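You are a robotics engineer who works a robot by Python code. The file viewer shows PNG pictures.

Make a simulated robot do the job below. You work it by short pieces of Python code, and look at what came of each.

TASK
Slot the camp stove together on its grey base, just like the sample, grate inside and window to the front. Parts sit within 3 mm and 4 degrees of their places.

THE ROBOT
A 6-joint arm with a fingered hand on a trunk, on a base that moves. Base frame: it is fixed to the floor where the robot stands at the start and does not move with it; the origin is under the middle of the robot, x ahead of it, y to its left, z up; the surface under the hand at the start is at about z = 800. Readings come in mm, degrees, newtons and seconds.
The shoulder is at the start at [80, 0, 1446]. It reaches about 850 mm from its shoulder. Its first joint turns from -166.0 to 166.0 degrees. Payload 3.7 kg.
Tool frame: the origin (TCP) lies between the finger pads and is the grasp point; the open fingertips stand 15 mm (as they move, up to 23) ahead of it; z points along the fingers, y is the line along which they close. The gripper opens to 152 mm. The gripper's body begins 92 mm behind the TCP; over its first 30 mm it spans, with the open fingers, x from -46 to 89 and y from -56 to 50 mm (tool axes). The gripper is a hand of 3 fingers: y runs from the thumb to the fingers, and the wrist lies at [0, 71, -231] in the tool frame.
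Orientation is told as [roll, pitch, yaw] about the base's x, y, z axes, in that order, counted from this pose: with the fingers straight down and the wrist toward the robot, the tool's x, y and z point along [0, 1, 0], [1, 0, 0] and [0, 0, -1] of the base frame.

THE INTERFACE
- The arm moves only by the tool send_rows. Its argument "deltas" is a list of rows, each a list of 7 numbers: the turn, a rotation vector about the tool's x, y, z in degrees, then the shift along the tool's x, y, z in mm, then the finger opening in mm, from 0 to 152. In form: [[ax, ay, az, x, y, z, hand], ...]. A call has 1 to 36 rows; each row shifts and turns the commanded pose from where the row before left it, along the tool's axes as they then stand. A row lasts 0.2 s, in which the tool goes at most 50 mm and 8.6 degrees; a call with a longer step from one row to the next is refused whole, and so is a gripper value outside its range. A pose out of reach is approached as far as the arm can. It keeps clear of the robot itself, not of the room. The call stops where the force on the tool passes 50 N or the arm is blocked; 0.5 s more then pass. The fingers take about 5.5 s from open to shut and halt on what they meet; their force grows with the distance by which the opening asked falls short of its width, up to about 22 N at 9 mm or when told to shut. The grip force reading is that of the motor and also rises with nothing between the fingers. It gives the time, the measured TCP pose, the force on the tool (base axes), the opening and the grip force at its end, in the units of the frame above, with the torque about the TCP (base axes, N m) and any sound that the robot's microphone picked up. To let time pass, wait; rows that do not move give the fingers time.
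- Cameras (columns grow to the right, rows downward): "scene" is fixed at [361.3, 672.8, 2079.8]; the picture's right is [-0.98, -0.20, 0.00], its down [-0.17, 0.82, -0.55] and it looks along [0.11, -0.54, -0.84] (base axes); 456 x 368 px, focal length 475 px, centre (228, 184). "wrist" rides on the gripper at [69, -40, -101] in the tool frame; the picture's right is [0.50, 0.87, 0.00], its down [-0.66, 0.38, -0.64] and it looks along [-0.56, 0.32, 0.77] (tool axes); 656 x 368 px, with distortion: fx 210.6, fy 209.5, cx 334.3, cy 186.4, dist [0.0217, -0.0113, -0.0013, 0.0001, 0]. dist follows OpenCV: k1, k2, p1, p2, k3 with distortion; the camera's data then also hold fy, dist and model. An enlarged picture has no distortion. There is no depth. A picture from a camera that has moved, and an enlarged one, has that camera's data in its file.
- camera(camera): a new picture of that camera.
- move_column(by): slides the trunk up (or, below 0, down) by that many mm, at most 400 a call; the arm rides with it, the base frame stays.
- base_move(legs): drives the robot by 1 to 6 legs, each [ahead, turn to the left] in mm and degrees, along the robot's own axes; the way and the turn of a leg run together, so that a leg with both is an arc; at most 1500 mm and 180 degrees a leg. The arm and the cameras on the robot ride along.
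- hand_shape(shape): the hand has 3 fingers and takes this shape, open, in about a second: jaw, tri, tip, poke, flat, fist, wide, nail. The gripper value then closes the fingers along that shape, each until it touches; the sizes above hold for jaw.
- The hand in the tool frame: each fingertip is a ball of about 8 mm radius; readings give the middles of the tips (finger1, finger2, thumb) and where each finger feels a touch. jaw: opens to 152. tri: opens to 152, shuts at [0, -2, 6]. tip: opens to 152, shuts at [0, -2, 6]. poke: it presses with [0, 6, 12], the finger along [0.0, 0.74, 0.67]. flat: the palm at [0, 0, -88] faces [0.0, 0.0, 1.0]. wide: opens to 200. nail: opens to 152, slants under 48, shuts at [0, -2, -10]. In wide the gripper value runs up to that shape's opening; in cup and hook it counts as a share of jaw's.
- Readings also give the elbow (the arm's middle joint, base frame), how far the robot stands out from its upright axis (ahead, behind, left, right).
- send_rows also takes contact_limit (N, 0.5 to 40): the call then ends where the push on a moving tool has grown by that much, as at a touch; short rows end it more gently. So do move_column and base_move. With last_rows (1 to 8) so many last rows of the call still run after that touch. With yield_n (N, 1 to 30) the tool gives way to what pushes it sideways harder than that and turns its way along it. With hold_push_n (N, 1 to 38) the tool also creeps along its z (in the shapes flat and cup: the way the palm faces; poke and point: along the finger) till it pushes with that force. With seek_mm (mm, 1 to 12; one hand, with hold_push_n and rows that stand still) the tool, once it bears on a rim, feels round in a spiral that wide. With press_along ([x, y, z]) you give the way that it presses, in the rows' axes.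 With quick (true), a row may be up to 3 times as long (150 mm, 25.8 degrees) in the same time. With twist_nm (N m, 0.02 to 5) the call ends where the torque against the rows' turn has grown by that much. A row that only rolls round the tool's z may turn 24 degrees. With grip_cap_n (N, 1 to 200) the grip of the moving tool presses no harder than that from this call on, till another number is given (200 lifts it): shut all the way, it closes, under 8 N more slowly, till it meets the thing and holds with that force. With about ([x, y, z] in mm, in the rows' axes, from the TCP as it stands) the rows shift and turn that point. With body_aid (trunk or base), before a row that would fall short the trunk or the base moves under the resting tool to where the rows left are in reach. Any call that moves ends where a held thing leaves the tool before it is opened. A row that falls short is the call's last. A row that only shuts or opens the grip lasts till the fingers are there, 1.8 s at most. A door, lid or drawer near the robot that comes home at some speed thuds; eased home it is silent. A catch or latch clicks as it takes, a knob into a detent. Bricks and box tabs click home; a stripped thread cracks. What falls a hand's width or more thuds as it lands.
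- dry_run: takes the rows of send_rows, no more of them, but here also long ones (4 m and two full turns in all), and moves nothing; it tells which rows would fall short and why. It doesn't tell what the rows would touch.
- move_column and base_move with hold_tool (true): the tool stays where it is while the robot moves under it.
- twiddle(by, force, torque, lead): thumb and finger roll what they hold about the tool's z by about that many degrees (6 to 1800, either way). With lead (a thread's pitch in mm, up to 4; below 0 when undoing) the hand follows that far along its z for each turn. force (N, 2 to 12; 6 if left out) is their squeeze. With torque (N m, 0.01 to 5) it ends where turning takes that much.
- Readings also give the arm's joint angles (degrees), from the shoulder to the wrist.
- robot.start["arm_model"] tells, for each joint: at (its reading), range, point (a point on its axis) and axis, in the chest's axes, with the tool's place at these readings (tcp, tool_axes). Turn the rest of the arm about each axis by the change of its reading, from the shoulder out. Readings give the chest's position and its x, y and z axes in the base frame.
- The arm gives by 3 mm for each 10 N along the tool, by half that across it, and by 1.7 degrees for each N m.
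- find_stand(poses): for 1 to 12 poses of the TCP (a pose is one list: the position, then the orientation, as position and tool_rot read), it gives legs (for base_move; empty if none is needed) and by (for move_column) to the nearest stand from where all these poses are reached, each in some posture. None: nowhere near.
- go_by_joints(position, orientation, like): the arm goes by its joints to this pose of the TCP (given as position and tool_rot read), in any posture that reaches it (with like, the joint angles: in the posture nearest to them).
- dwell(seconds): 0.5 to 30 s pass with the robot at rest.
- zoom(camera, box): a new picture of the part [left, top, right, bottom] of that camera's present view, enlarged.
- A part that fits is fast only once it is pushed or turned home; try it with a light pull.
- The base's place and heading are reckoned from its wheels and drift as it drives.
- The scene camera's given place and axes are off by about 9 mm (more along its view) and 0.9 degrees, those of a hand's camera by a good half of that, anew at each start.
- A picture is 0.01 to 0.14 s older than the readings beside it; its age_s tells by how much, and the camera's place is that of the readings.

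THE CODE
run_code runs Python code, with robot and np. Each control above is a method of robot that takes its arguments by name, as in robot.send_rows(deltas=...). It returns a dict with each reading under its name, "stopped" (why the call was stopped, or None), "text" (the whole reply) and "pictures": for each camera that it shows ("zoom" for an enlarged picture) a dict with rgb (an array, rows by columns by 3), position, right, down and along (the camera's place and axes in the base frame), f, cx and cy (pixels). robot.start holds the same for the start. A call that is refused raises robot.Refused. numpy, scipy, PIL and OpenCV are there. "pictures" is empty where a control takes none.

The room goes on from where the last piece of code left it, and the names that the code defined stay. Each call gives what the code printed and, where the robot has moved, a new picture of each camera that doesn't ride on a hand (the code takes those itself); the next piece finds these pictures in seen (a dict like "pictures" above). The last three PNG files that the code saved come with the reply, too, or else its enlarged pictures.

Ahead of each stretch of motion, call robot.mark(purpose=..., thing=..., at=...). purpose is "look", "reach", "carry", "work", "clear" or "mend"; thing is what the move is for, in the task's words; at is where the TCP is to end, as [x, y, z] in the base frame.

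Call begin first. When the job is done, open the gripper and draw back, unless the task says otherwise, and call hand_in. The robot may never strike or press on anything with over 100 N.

Request:
begin()

```text
The code runs in /workdir/runs/start0.
t: 0.0
position: [535.1, 56.2, 921.9]
tool_rot: [0.0, 0.0, -0.1]
ft_force: [0.2, -0.2, 1.0]
ft_torque: [0.01, 0.03, 0.02]
gripper_width: 151.7
finger_force: 0.0
shape: jaw
fingertips: [[72.9, 42.1, 6.3], [-72.0, 42.3, 5.8], [0.1, -84.3, 5.6]]
joint angles: [-6.0, 50.0, 0.0, 25.4, 4.3, -115.2, 6.4]
elbow: [362.5, 28.2, 1252.3]
trunk travel left (down, up): [-806.0, 34.0]
robot x, y, heading: [-1.3, -2.4, -0.2]
stands out: [659.0, 268.0, 304.0, 304.0]
chest position: [-0.5, -0.4, 1445.9]
chest axes: [[1.0, 0.0, 0.0], [0.0, 1.0, 0.0], [0.0, 0.0, 1.0]]
at 0 s; pictures: scene
```

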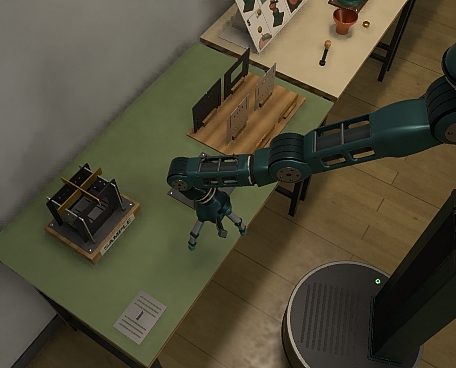

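```python
from PIL import Image
import json
print(robot.start.keys())
for k,v in robot.start.items():
    if k not in('pictures',): print(k, v)
def sv(p,name,s=1):
    im=Image.fromarray(p['rgb'])
    if s!=1: im=im.resize((int(im.width*s),int(im.height*s)),Image.LANCZOS)
    im.save(name)
def meta(p): return {k:v for k,v in p.items() if k!='rgb'}
z1=robot.zoom(camera='scene',box=[30,150,150,270])['pictures']['zoom'];print(meta(z1),z1['rgb'].shape)
z2=robot.zoom(camera='scene',box=[180,40,310,160])['pictures']['zoom']
z3=robot.zoom(camera='scene',box=[105,280,175,350])['pictures']['zoom']
sv(z1,'a.png');sv(z2,'b.png');sv(z3,'c.png')
```

```text
dict_keys(['stopped', 'text', 't', 'position', 'tool_rot', 'ft_force', 'ft_torque', 'gripper_width', 'finger_force', 'shape', 'fingertips', 'joint angles', 'elbow', 'trunk travel left (down, up)', 'robot x, y, heading', 'stands out', 'chest position', 'chest axes', 'pictures', 'arm_model'])
stopped None
text t: 0.0
position: [535.1, 56.2, 921.9]
tool_rot: [0.0, 0.0, -0.1]
ft_force: [0.2, -0.2, 1.0]
ft_torque: [0.01, 0.03, 0.02]
gripper_width: 151.7
finger_force: 0.0
shape: jaw
fingertips: [[72.9, 42.1, 6.3], [-72.0, 42.3, 5.8], [0.1, -84.3, 5.6]]
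joint angles: [-6.0, 50.0, 0.0, 25.4, 4.3, -115.2, 6.4]
elbow: [362.5, 28.2, 1252.3]
trunk travel left (down, up): [-806.0, 34.0]
robot x, y, heading: [-1.3, -2.4, -0.2]
stands out: [659.0, 268.0, 304.0, 304.0]
chest position: [-0.5, -0.4, 1445.9]
chest axes: [[1.0, 0.0, 0.0], [0.0, 1.0, 0.0], [0.0, 0.0, 1.0]]
t 0.0
position [535.1, 56.2, 921.9]
tool_rot [0.0, 0.0, -0.1]
ft_force [0.2, -0.2, 1.0]
ft_torque [0.01, 0.03, 0.02]
gripper_width 151.7
finger_force 0.0
shape jaw
fingertips [[72.9, 42.1, 6.3], [-72.0, 42.3, 5.8], [0.1, -84.3, 5.6]]
joint angles [-6.0, 50.0, 0.0, 25.4, 4.3, -115.2, 6.4]
elbow [362.5, 28.2, 1252.3]
trunk travel left (down, up) [-806.0, 34.0]
robot x, y, heading [-1.3, -2.4, -0.2]
stands out [659.0, 268.0, 304.0, 304.0]
chest position [-0.5, -0.4, 1445.9]
chest axes [[1.0, 0.0, 0.0], [0.0, 1.0, 0.0], [0.0, 0.0, 1.0]]
arm_model {'at': [-6.02, 50.01, 0.0, 25.37, 4.27, -115.17, 6.43], 'range': [[-164.0, 164.0], [-66.0, 124.0], [0.0, 0.0], [2.0, 147.0], [-164.0, 164.0], [-115.0, 55.0], [-172.0, 172.0]], 'point': [[79.9, 0.0, 98.3], [79.9, 0.0, 0.1], [157.9, 8.2, -65.7], [362.4, 29.8, -192.4], [434.2, 37.3, -247.5], [605.4, 55.4, -292.4], [560.4, 55.4, -346.0]], 'axis': [[0.0, 0.0, -1.0], [0.1049, -0.9945, 0.0], [0.0, 0.0, 0.0], [0.1049, -0.9945, 0.0], [0.9623, 0.1015, -0.2523], [0.0859, -0.9937, -0.0721], [-0.6428, 0.0, -0.766]], 'slides': [False, False, False, False, False, False, False], 'tcp': [534.7, 55.4, -523.0], 'tool_axes': [[0.0, 1.0, 0.0001], [1.0, 0.0, 0.0], [0.0, 0.0001, -1.0]]}
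{'position': array([ 361.3,  672.8, 2079.8]), 'right': array([-0.979 , -0.2041,  0.    ]), 'down': array([-0.1705,  0.8176, -0.55  ]), 'along': array([ 0.1123, -0.5385, -0.8351]), 'f': 1457.9, 'cx': 651.2, 'cy': 104.3, 'age_s': 0.031} (368, 456, 3)
at 0 s; pictures: a.png, b.png, c.png
```

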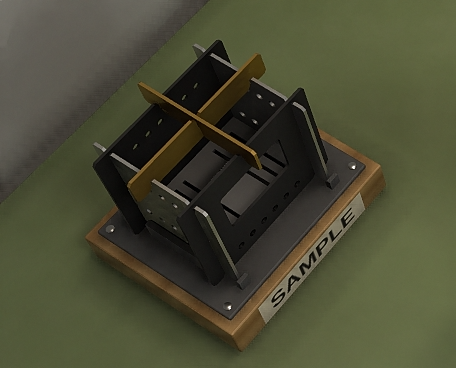

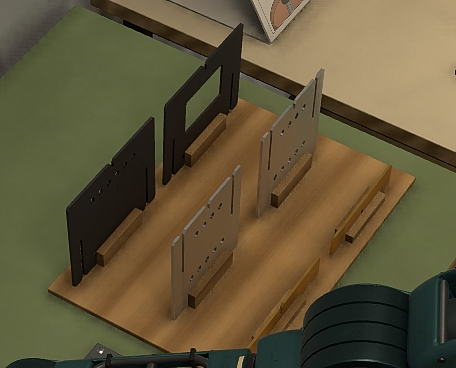

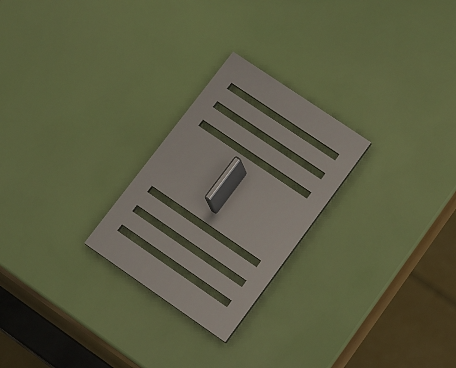

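```python
w=robot.camera(camera='wrist')['pictures']['wrist'];print(meta(w))
sv(w,'a.png',2)
z1=robot.zoom(camera='scene',box=[45,155,135,245])['pictures']['zoom']
sv(z1,'b.png',2)
s0=robot.camera(camera='scene')['pictures']['scene']
sv(s0,'c.png',3)
```

```text
{'position': array([ 495.2,  125.8, 1023.2]), 'right': array([8.666e-01, 4.989e-01, 1.000e-04]), 'down': array([ 0.3815, -0.663 ,  0.6442]), 'along': array([ 0.3215, -0.5582, -0.7648]), 'f': 210.6, 'cx': 334.3, 'cy': 186.4, 'fy': 209.5, 'dist': array([ 0.0217, -0.0113, -0.0013,  0.0001,  0.    ]), 'model': 'radial', 'age_s': 0.037}
at 0 s; pictures: a.png, b.png, c.png
```

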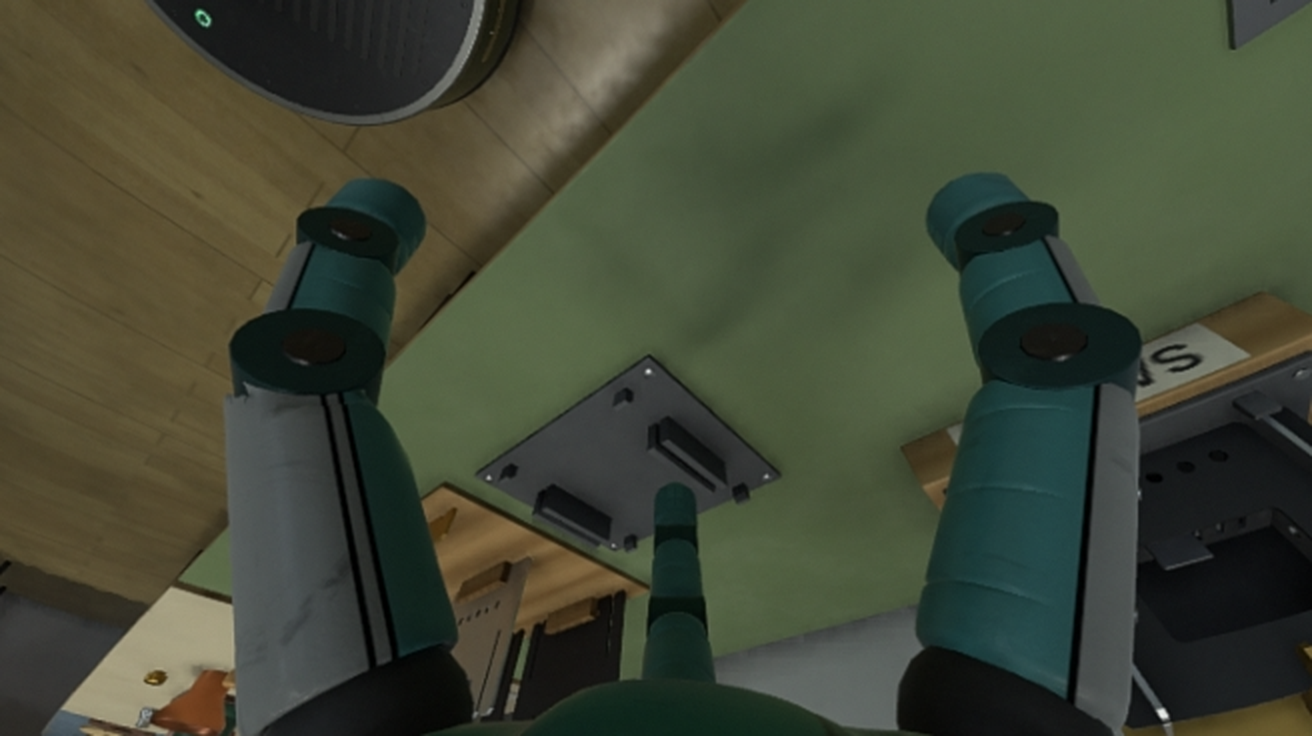

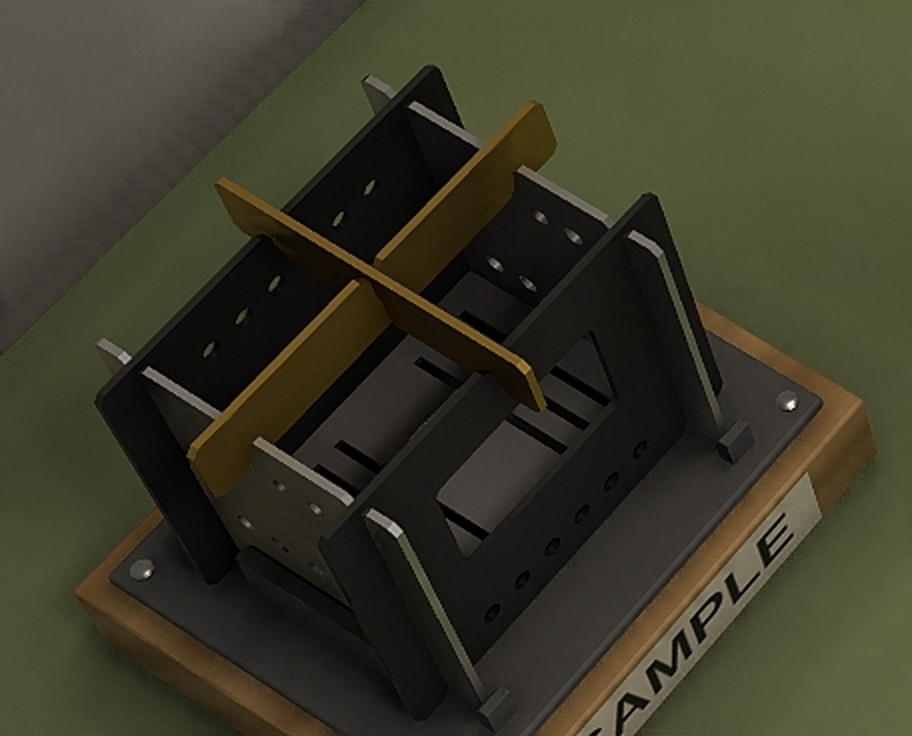

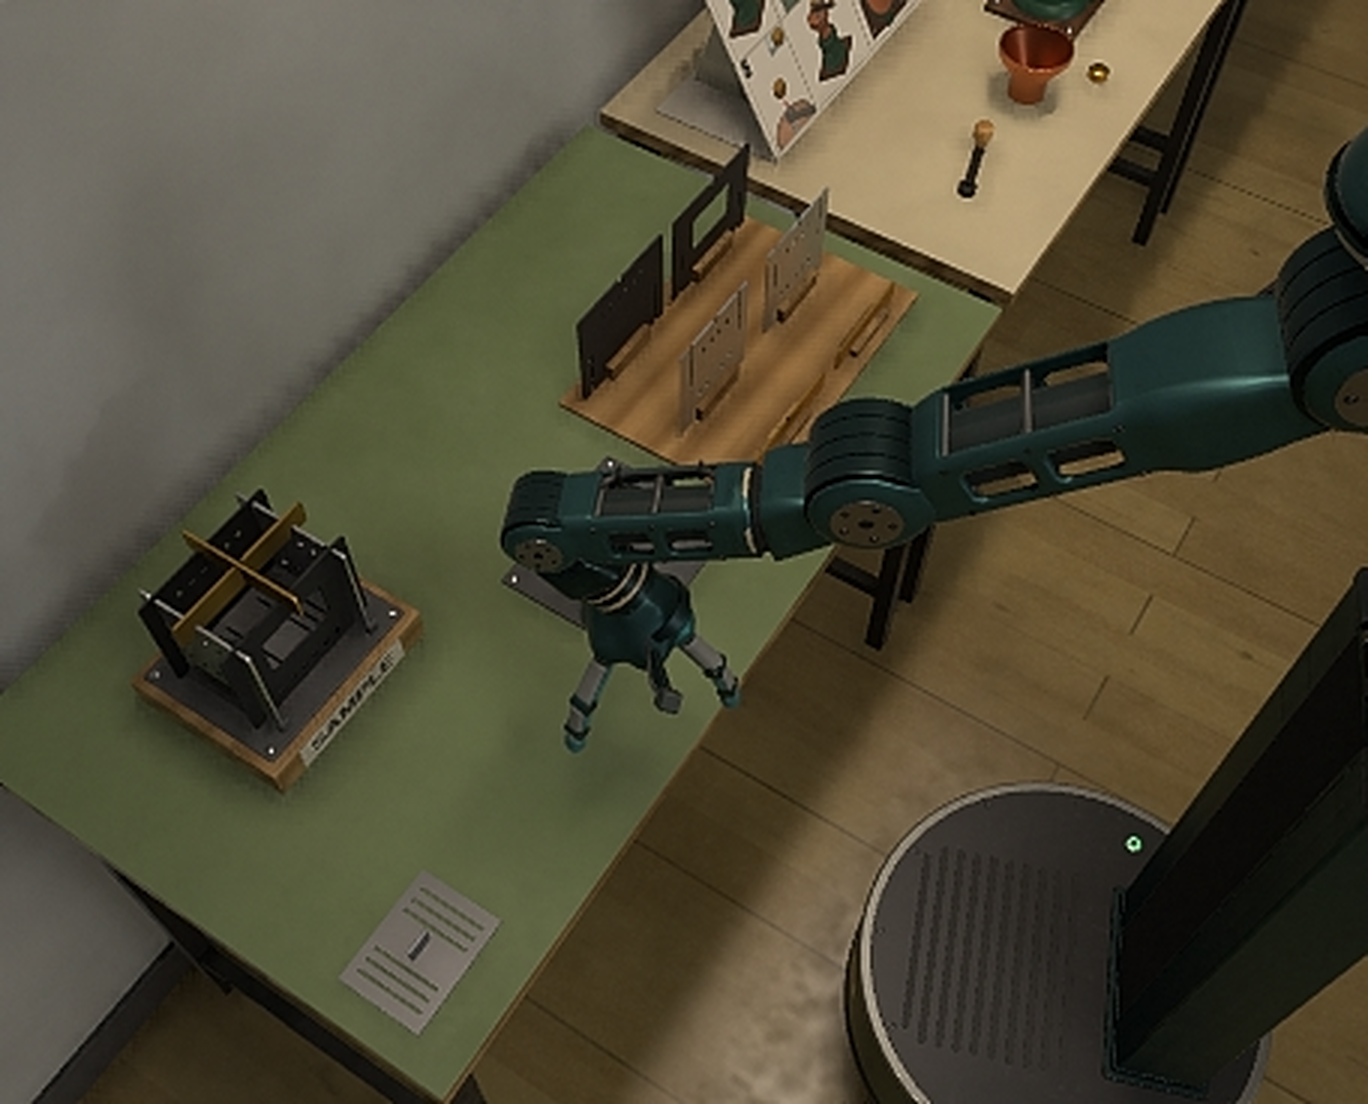

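```python
def Z(cam,box,name=None,s=2):
    p=robot.zoom(camera=cam,box=[float(b) for b in box])['pictures']['zoom']
    if name: sv(p,name,s)
    return p
def bright(p,name,s=2,g=0.6):
    a=(255*(p['rgb']/255.)**g).astype(np.uint8)
    im=Image.fromarray(a); im.resize((int(im.width*s),int(im.height*s)),Image.LANCZOS).save(name)
wb0=Z('wrist',[230,175,400,280]);bright(wb0,'a.png');print(meta(wb0),wb0['rgb'].shape)
ws0=Z('wrist',[540,170,656,368]);bright(ws0,'b.png');print(meta(ws0),ws0['rgb'].shape)
wr0=Z('wrist',[200,235,340,368]);bright(wr0,'c.png')
```

```text
{'position': array([ 495.2,  125.8, 1023.2]), 'right': array([8.666e-01, 4.989e-01, 1.000e-04]), 'down': array([ 0.3815, -0.663 ,  0.6442]), 'along': array([ 0.3215, -0.5582, -0.7648]), 'f': 745.8, 'cx': 395.8, 'cy': 40.6, 'age_s': 0.037} (373, 656, 3)
{'position': array([ 495.2,  125.8, 1023.2]), 'right': array([8.666e-01, 4.989e-01, 1.000e-04]), 'down': array([ 0.3815, -0.663 ,  0.6442]), 'along': array([ 0.3215, -0.5582, -0.7648]), 'f': 368.8, 'cx': -11.9, 'cy': 28.0, 'age_s': 0.037} (373, 656, 3)
at 0 s; pictures: a.png, b.png, c.png
```

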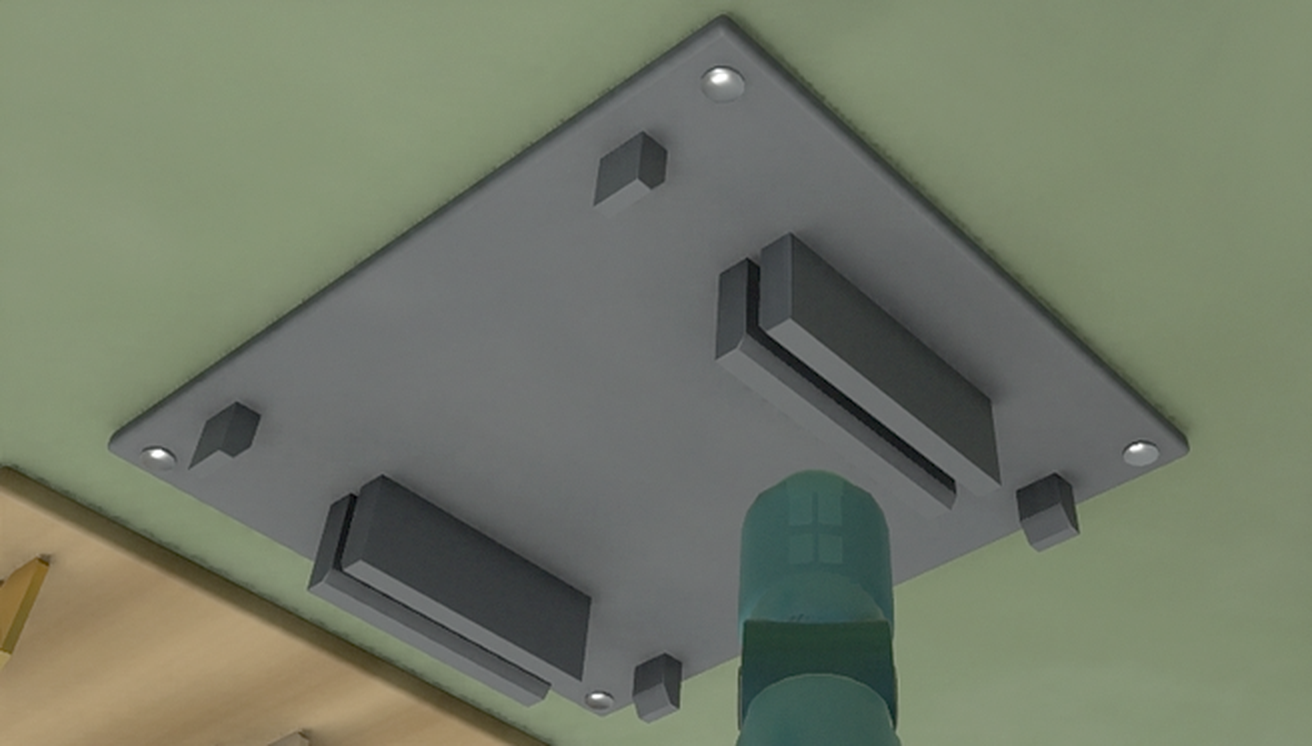

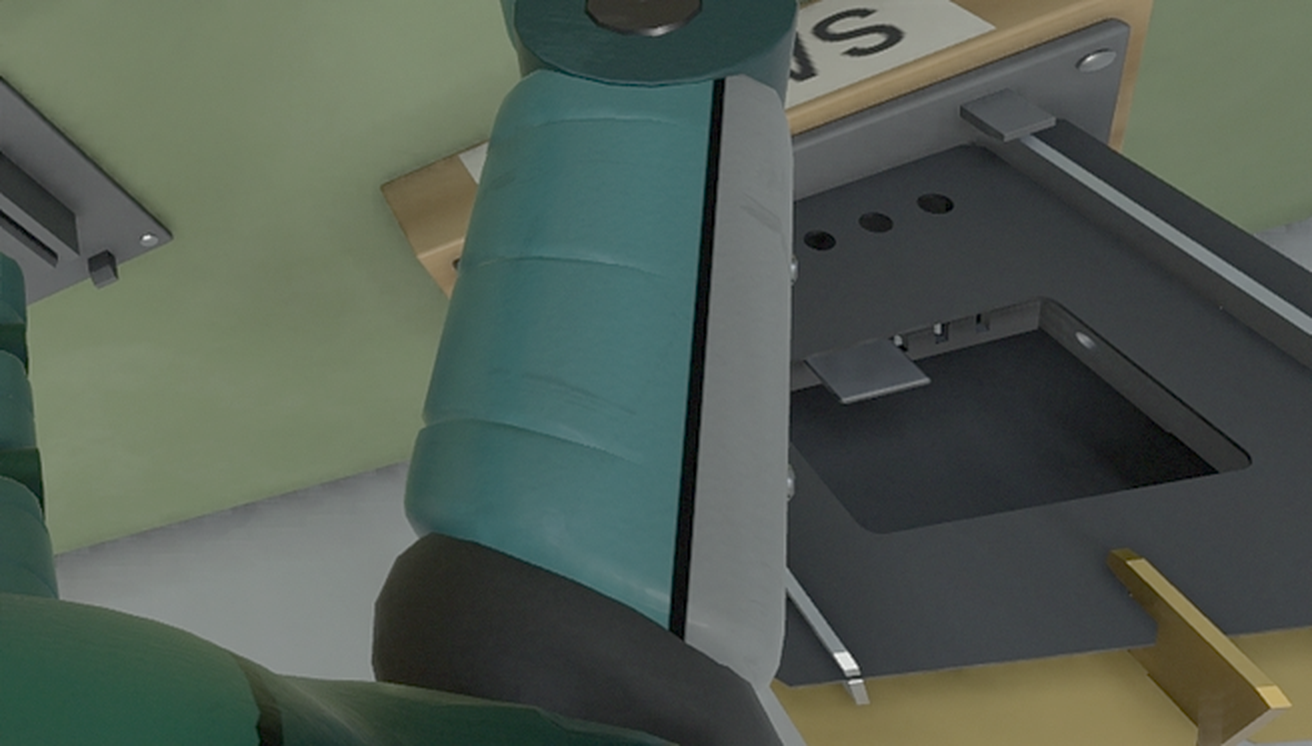

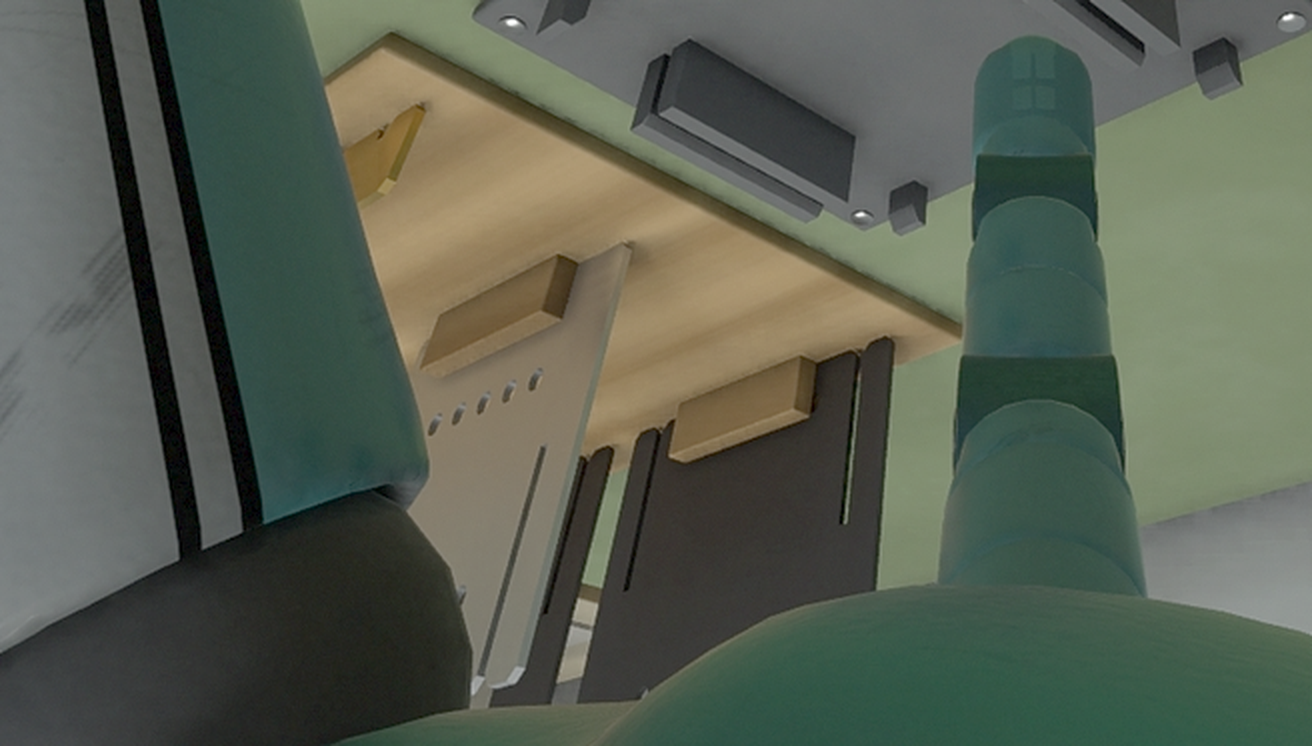

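```python
r1=Z('scene',[180,72,256,133]);bright(r1,'a.png',3)
r2=Z('scene',[212,42,288,103]);bright(r2,'b.png',3)
r3=Z('scene',[235,85,311,146]);bright(r3,'c.png',3)
for r in (r1,r2,r3): print(meta(r))
```

```text
{'position': array([ 361.3,  672.8, 2079.8]), 'right': array([-0.979 , -0.2041,  0.    ]), 'down': array([-0.1705,  0.8176, -0.55  ]), 'along': array([ 0.1123, -0.5385, -0.8351]), 'f': 2852.3, 'cx': 288.0, 'cy': 673.0, 'age_s': 0.031}
{'position': array([ 361.3,  672.8, 2079.8]), 'right': array([-0.979 , -0.2041,  0.    ]), 'down': array([-0.1705,  0.8176, -0.55  ]), 'along': array([ 0.1123, -0.5385, -0.8351]), 'f': 2852.3, 'cx': 96.0, 'cy': 853.0, 'age_s': 0.031}
{'position': array([ 361.3,  672.8, 2079.8]), 'right': array([-0.979 , -0.2041,  0.    ]), 'down': array([-0.1705,  0.8176, -0.55  ]), 'along': array([ 0.1123, -0.5385, -0.8351]), 'f': 2852.3, 'cx': -42.0, 'cy': 595.0, 'age_s': 0.031}
at 0 s; pictures: a.png, b.png, c.png
```

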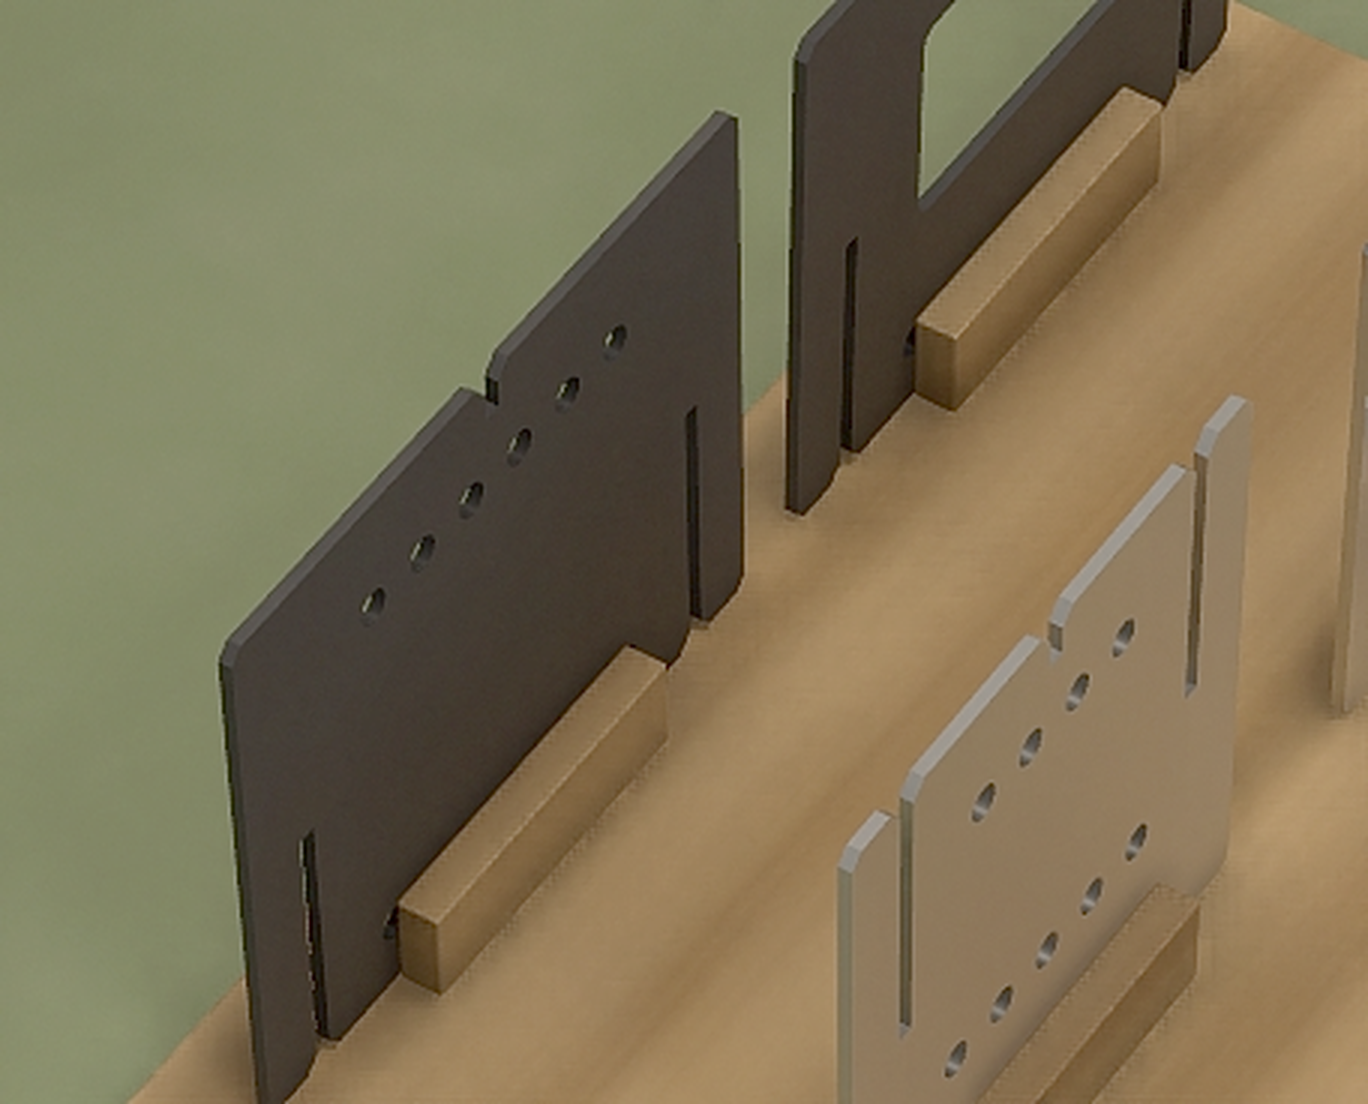

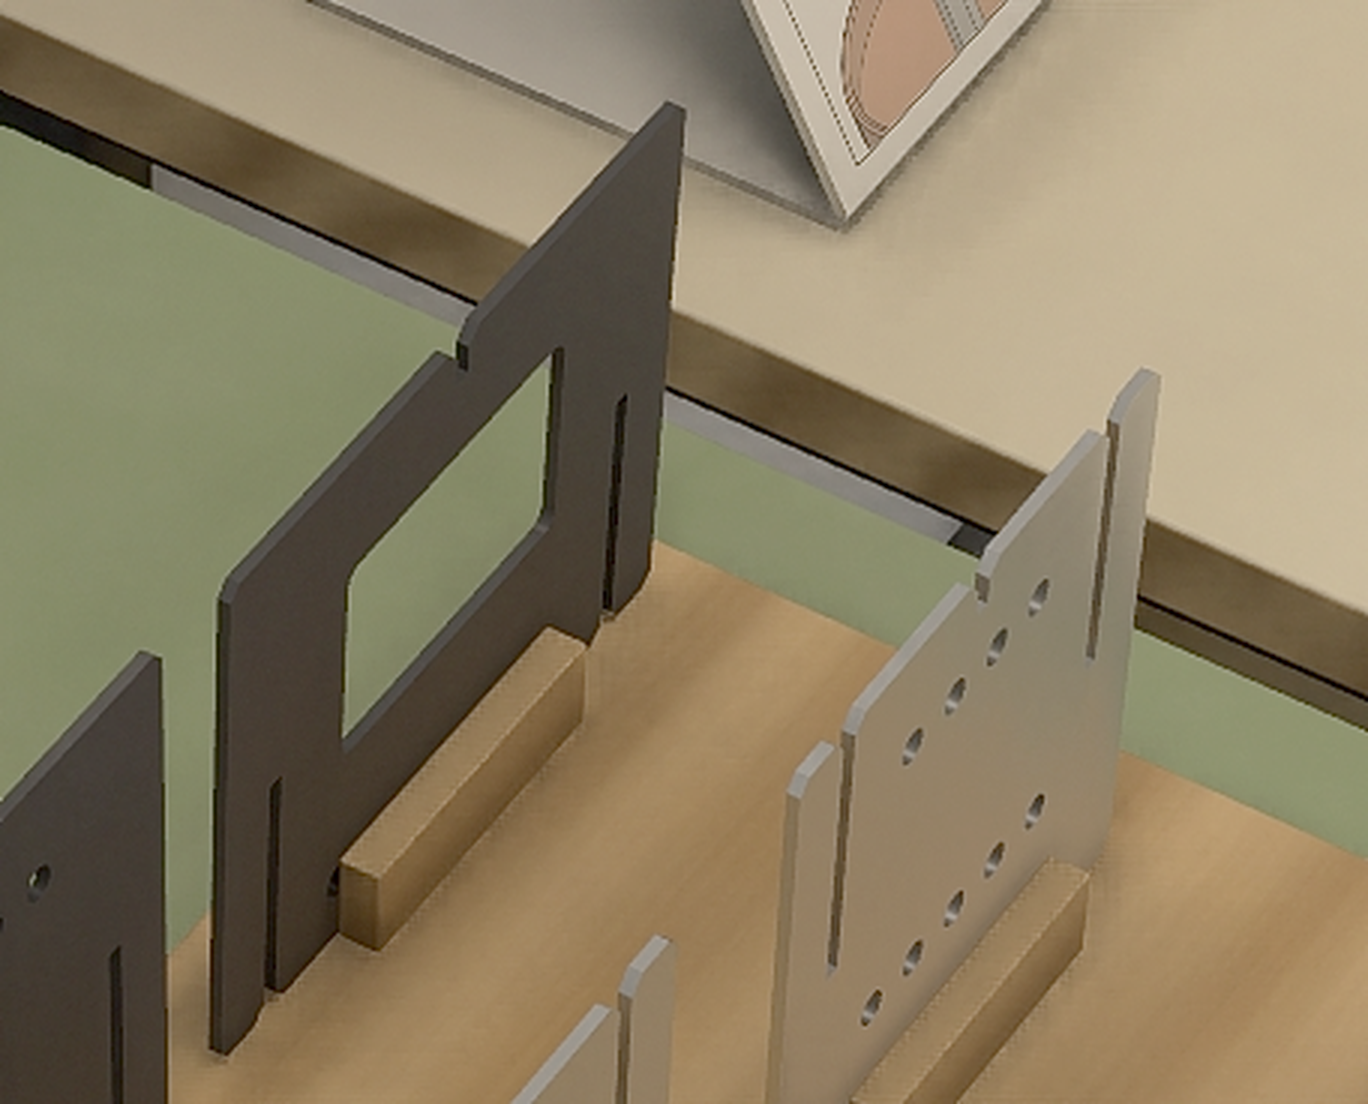

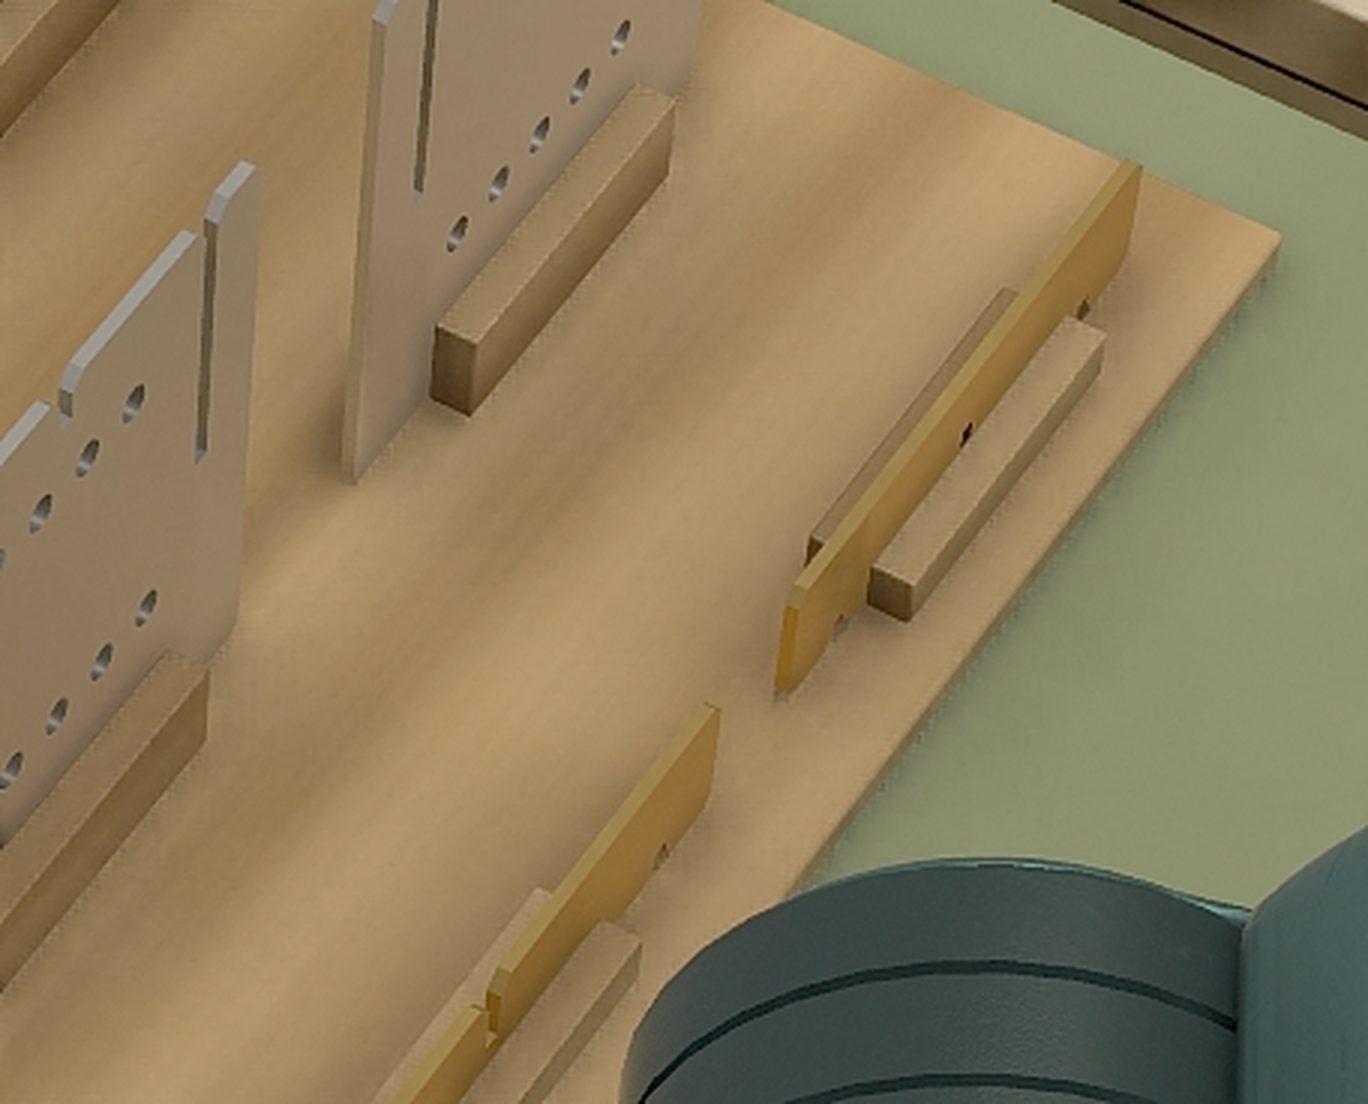

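```python
m1=Z('scene',[42,157,118,218]);bright(m1,'a.png',3,0.5)
m2=Z('scene',[42,205,118,266]);bright(m2,'b.png',3,0.5)
m3=Z('scene',[70,175,146,236]);bright(m3,'c.png',3,0.5)
for r in (m1,m2,m3): print(meta(r))
```

```text
{'position': array([ 361.3,  672.8, 2079.8]), 'right': array([-0.979 , -0.2041,  0.    ]), 'down': array([-0.1705,  0.8176, -0.55  ]), 'along': array([ 0.1123, -0.5385, -0.8351]), 'f': 2852.3, 'cx': 1116.0, 'cy': 163.0, 'age_s': 0.031}
{'position': array([ 361.3,  672.8, 2079.8]), 'right': array([-0.979 , -0.2041,  0.    ]), 'down': array([-0.1705,  0.8176, -0.55  ]), 'along': array([ 0.1123, -0.5385, -0.8351]), 'f': 2852.3, 'cx': 1116.0, 'cy': -125.0, 'age_s': 0.031}
{'position': array([ 361.3,  672.8, 2079.8]), 'right': array([-0.979 , -0.2041,  0.    ]), 'down': array([-0.1705,  0.8176, -0.55  ]), 'along': array([ 0.1123, -0.5385, -0.8351]), 'f': 2852.3, 'cx': 948.0, 'cy': 55.0, 'age_s': 0.031}
at 0 s; pictures: a.png, b.png, c.png
```

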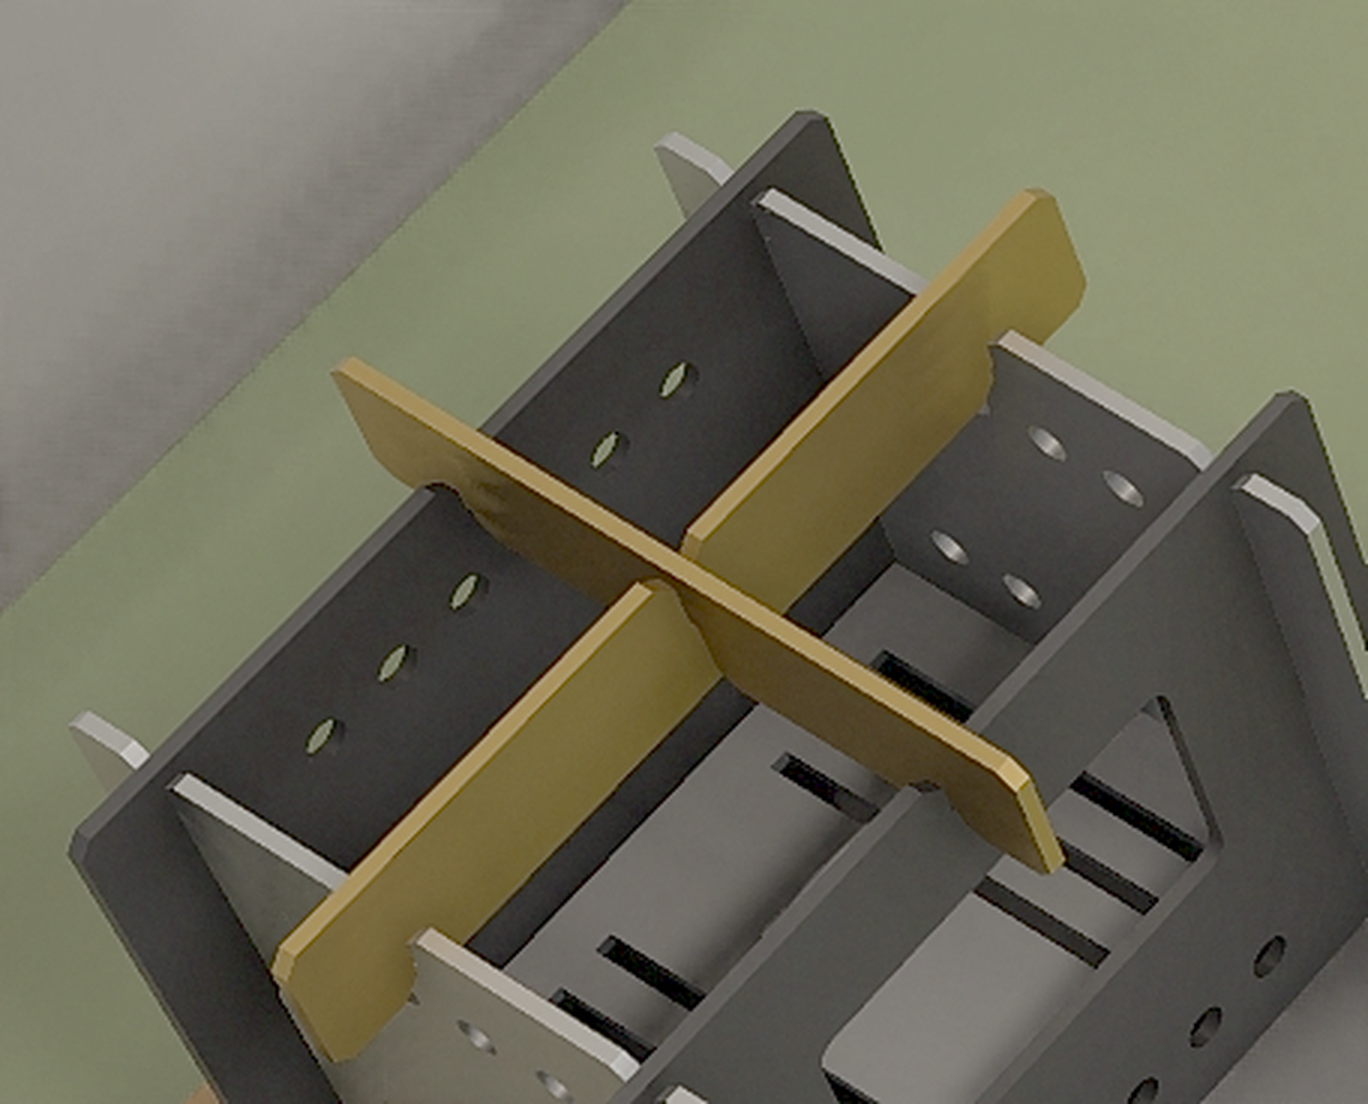

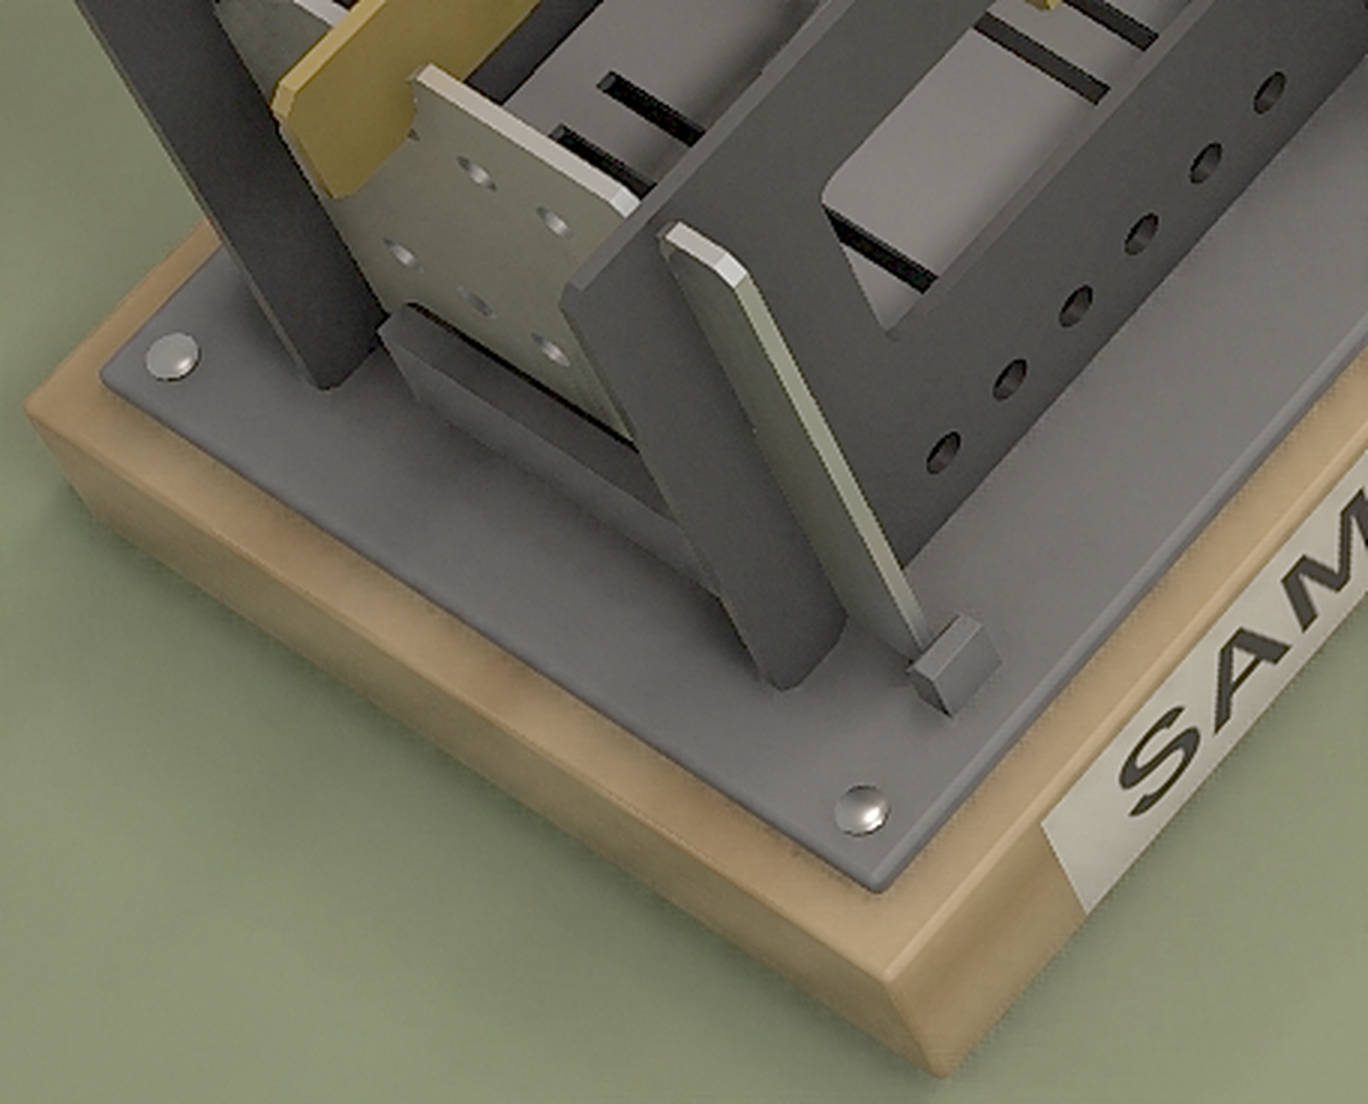

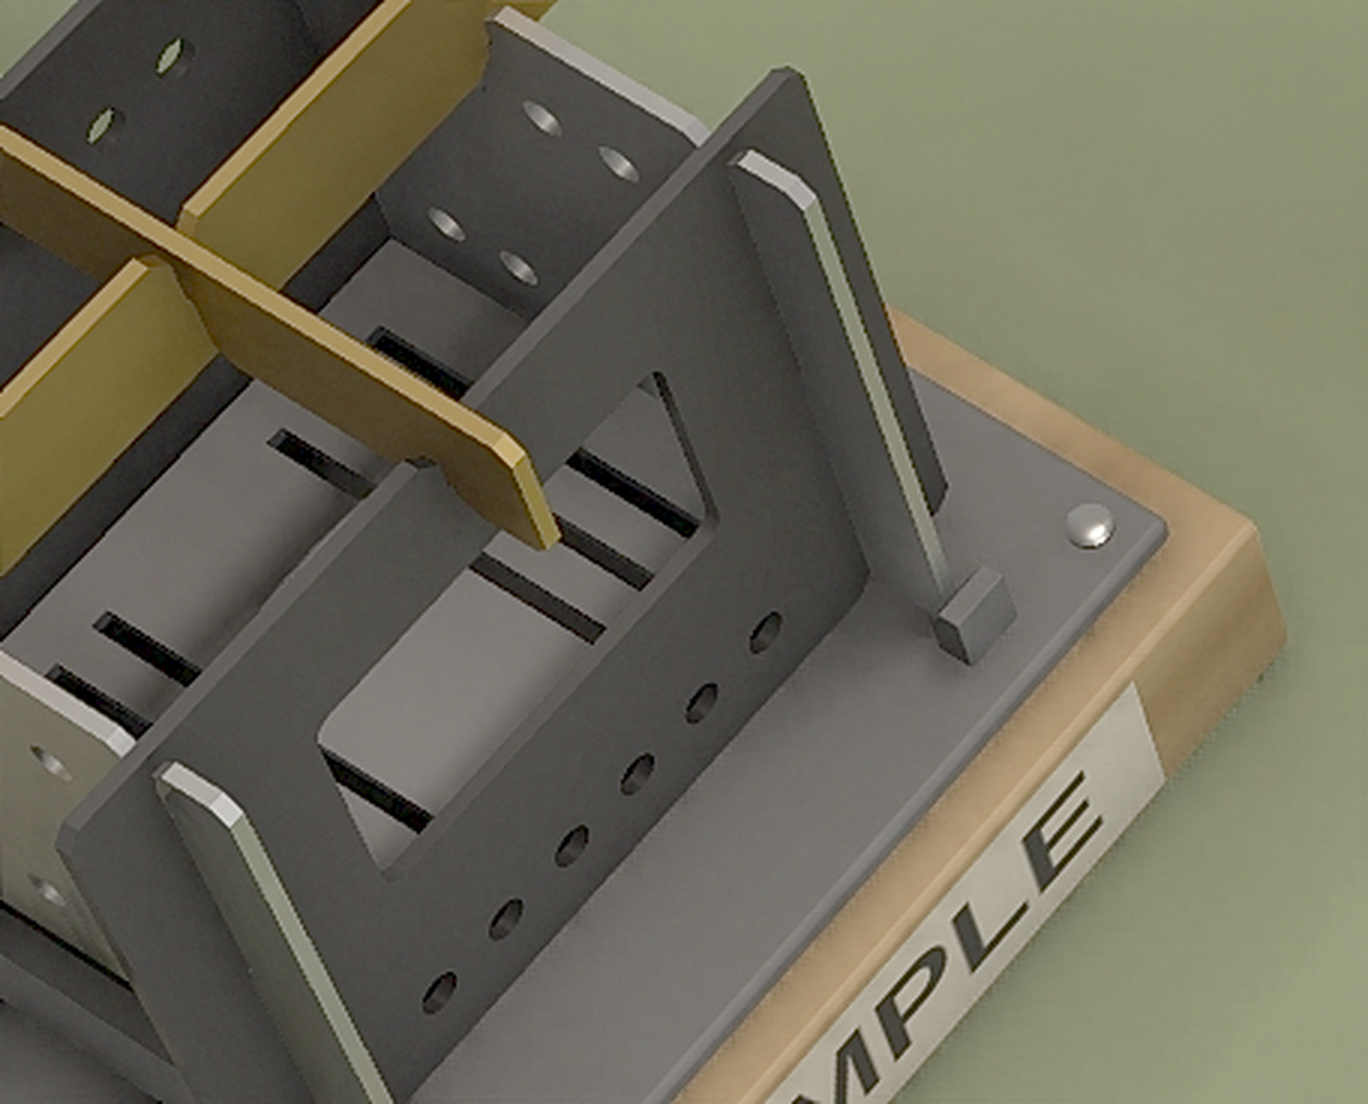

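```python
np.set_printoptions(precision=2,suppress=True,linewidth=150)
def ray(p,u,v,s=1):
    # u,v in the displayed picture (scale s), continuous coordinates
    u=u/s;v=v/s
    d=np.array(p['along'])+np.array(p['right'])*(u-p['cx'])/p['f']+np.array(p['down'])*(v-p['cy'])/p.get('fy',p['f'])
    return np.array(p['position'],float),d/np.linalg.norm(d)
def onz(p,u,v,z,s=1):
    o,d=ray(p,u,v,s);return o+d*(z-o[2])/d[2]
def proj(p,X,s=1):
    X=np.array(X,float)-p['position']
    zz=X@p['along']
    return np.stack([p['cx']+p['f']*(X@p['right'])/zz,p['cy']+p.get('fy',p['f'])*(X@p['down'])/zz],-1)*s
def tri(rays):
    A=np.zeros((3,3));b=np.zeros(3)
    for o,d in rays:
        M=np.eye(3)-np.outer(d,d);A+=M;b+=M@o
    X=np.linalg.solve(A,b)
    return X,[np.linalg.norm(np.cross(X-o,d)) for o,d in rays]
print('table',[onz(s0,*q,800,3) for q in [(1000,310),(445,1098),(597,126),(0,785)]])
print('base screws (wrist)',[onz(wb0,*q,805,2) for q in [(722,84),(1140,452),(599,700),(158,458)]])
print('base screws (scene)',[onz(s0,*q,805,3) for q in [(514,579),(610,465)]])
print('sample screws',[onz(s0,*q,835,3) for q in [(156,675),(271,751),(393,614)]])
print('grate',[onz(z3,*q,802) for q in [(233,51),(371,143),(226,342),(85,243)]])
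print('rack',[onz(s0,*q,806,3) for q in [(561,404),(745,216),(917,294)]])
print('blackB bottom',onz(r1,262,1110,806,3),onz(r1,742,590,806,3))
print('blackF bottom',onz(r2,222,1055,806,3),onz(r2,650,580,806,3))
print('silver2 bottom',onz(r3,352,485,806,3),onz(r3,690,85,806,3))
print('bar2 bottom',onz(r3,787,693,806,3),onz(r3,1125,265,806,3))
```

```text
table [array([ 230.72, -573.66,  800.  ]), array([619.65, 438.68, 800.  ]), array([ 786.64, -796.73,  800.  ]), array([1127.79,  247.97,  800.  ])]
base screws (wrist) [array([575.72, -40.72, 805.  ]), array([718.5 , -93.07, 805.  ]), array([ 656.52, -267.86,  805.  ]), array([ 513.23, -213.98,  805.  ])]
base screws (scene) [array([701.69, -79.09, 805.  ]), array([ 637.23, -246.12,  805.  ])]
sample screws [array([1010.17,  119.29,  835.  ]), array([869.15, 174.09, 835.  ]), array([802.76,   4.31, 835.  ])]
grate [array([699.83, 246.59, 802.  ]), array([613.96, 280.03, 802.  ]), array([657.2 , 393.12, 802.  ]), array([742.88, 360.35, 802.  ])]
rack [array([ 712.36, -318.93,  806.  ]), array([ 560.98, -662.97,  806.  ]), array([ 332.21, -573.54,  806.  ])]
blackB bottom [ 688.15 -329.28  806.  ] [ 626.48 -479.11  806.  ]
blackF bottom [ 619.74 -501.3   806.  ] [ 559.8  -651.97  806.  ]
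silver2 bottom [ 502.85 -469.77  806.  ] [ 453.99 -591.46  806.  ]
bar2 bottom [ 410.6  -433.98  806.  ] [ 360.37 -559.84  806.  ]
at 0 s; pictures: none, as the robot has not moved
```

```python
from scipy.spatial.transform import Rotation as Rot
from scipy.optimize import least_squares
def Rz(a): return Rot.from_euler('z',a,degrees=True).as_matrix()
def vert(p,b,t,z0,s):
    B=onz(p,*b,z0,s);o,d=ray(p,*t,s)
    X,e=tri([(o,d),(B,np.array([0,0,1.]))]);return B,X[2]-z0,e[0]
sc=np.array([onz(wb0,*q,805,2) for q in [(722,84),(1140,452),(599,700),(158,458)]])
C=sc.mean(0);th=np.degrees(np.arctan2(*((sc[1]-sc[0]+sc[2]-sc[3])[[1,0]])));print(C,th)
L=lambda X:(np.array(X)-C)@Rz(th)
print('screws',L(sc))
print('corners',L([onz(wb0,*q,804,2) for q in [(724,22),(1190,448),(604,716),(106,445)]]))
for b,t in [((792,234),(791,319)),((762,251),(759,336)),((748,258),(744,345)),((720,275),(716,358)),((991,400),(1000,484)),((384,475),(361,560)),((592,597),(583,680)),((332,504),(309,589)),((351,494),(327,578)),((644,131),(638,176)),((667,151),(665,181)),((601,159),(594,206)),((1057,473),(1062,511)),((238,402),(218,449)),((666,654),(664,684))]:
    B,h,e=vert(wb0,b,t,804,2);print(b,L(B),round(h,1),round(e,2))
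# plates in rack
def plane_pts(p,A,B,pts,s):
    A=np.array(A);B=np.array(B);u=(B-A)/np.linalg.norm(B-A);n=np.cross(u,[0,0,1.]);M=(A+B)/2
    out=[]
    for q in pts:
        o,d=ray(p,*q,s);X=o+d*((A-o)@n)/(d@n);out.append([(X-M)@u,X[2]-A[2]])
    return np.array(out)
```

```text
[ 615.99 -153.91  805.  ] -20.372775472742884
screws [[-77.16  92.09   0.  ]
 [ 74.91  92.72   0.  ]
 [ 77.67 -92.72   0.  ]
 [-75.42 -92.09   0.  ]]
corners [[-87.64 101.78  -1.  ]
 [ 82.57 102.29  -1.  ]
 [ 86.84 -99.77  -1.  ]
 [-85.94 -98.76  -1.  ]]
(792, 234) [-36.15  75.49  -1.  ] 23.3 0.1
(762, 251) [-36.25  67.28  -1.  ] 23.3 0.13
(748, 258) [-36.51  63.58  -1.  ] 23.8 0.14
(720, 275) [-36.34  55.45  -1.  ] 22.8 0.01
(991, 400) [36.47 75.81 -1.  ] 23.1 0.18
(384, 475) [-34.98 -56.49  -1.  ] 23.7 0.23
(592, 597) [ 37.58 -56.17  -1.  ] 23.6 0.04
(332, 504) [-35.28 -76.12  -1.  ] 23.7 0.03
(351, 494) [-35.   -69.05  -1.  ] 23.5 0.21
(644, 131) [-77.27  71.59  -1.  ] 12.9 0.09
(667, 151) [-70.41  71.42  -1.  ] 8.6 0.08
(601, 159) [-77.27  59.73  -1.  ] 13.3 0.03
(1057, 473) [70.55 71.89 -1.  ] 10.8 0.13
(238, 402) [-75.79 -60.55  -1.  ] 13.5 0.36
(666, 654) [ 72.34 -61.06  -1.  ] 8.9 0.01
at 0 s; pictures: none, as the robot has not moved
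```

```python
r4=Z('scene',[200,88,276,149]);bright(r4,'a.png',3)
r5=Z('scene',[170,75,246,136]);bright(r5,'b.png',3)
wb1=Z('wrist',[300,180,409,241]);bright(wb1,'c.png',2)
```

```text
at 0 s; pictures: a.png, b.png, c.png
```

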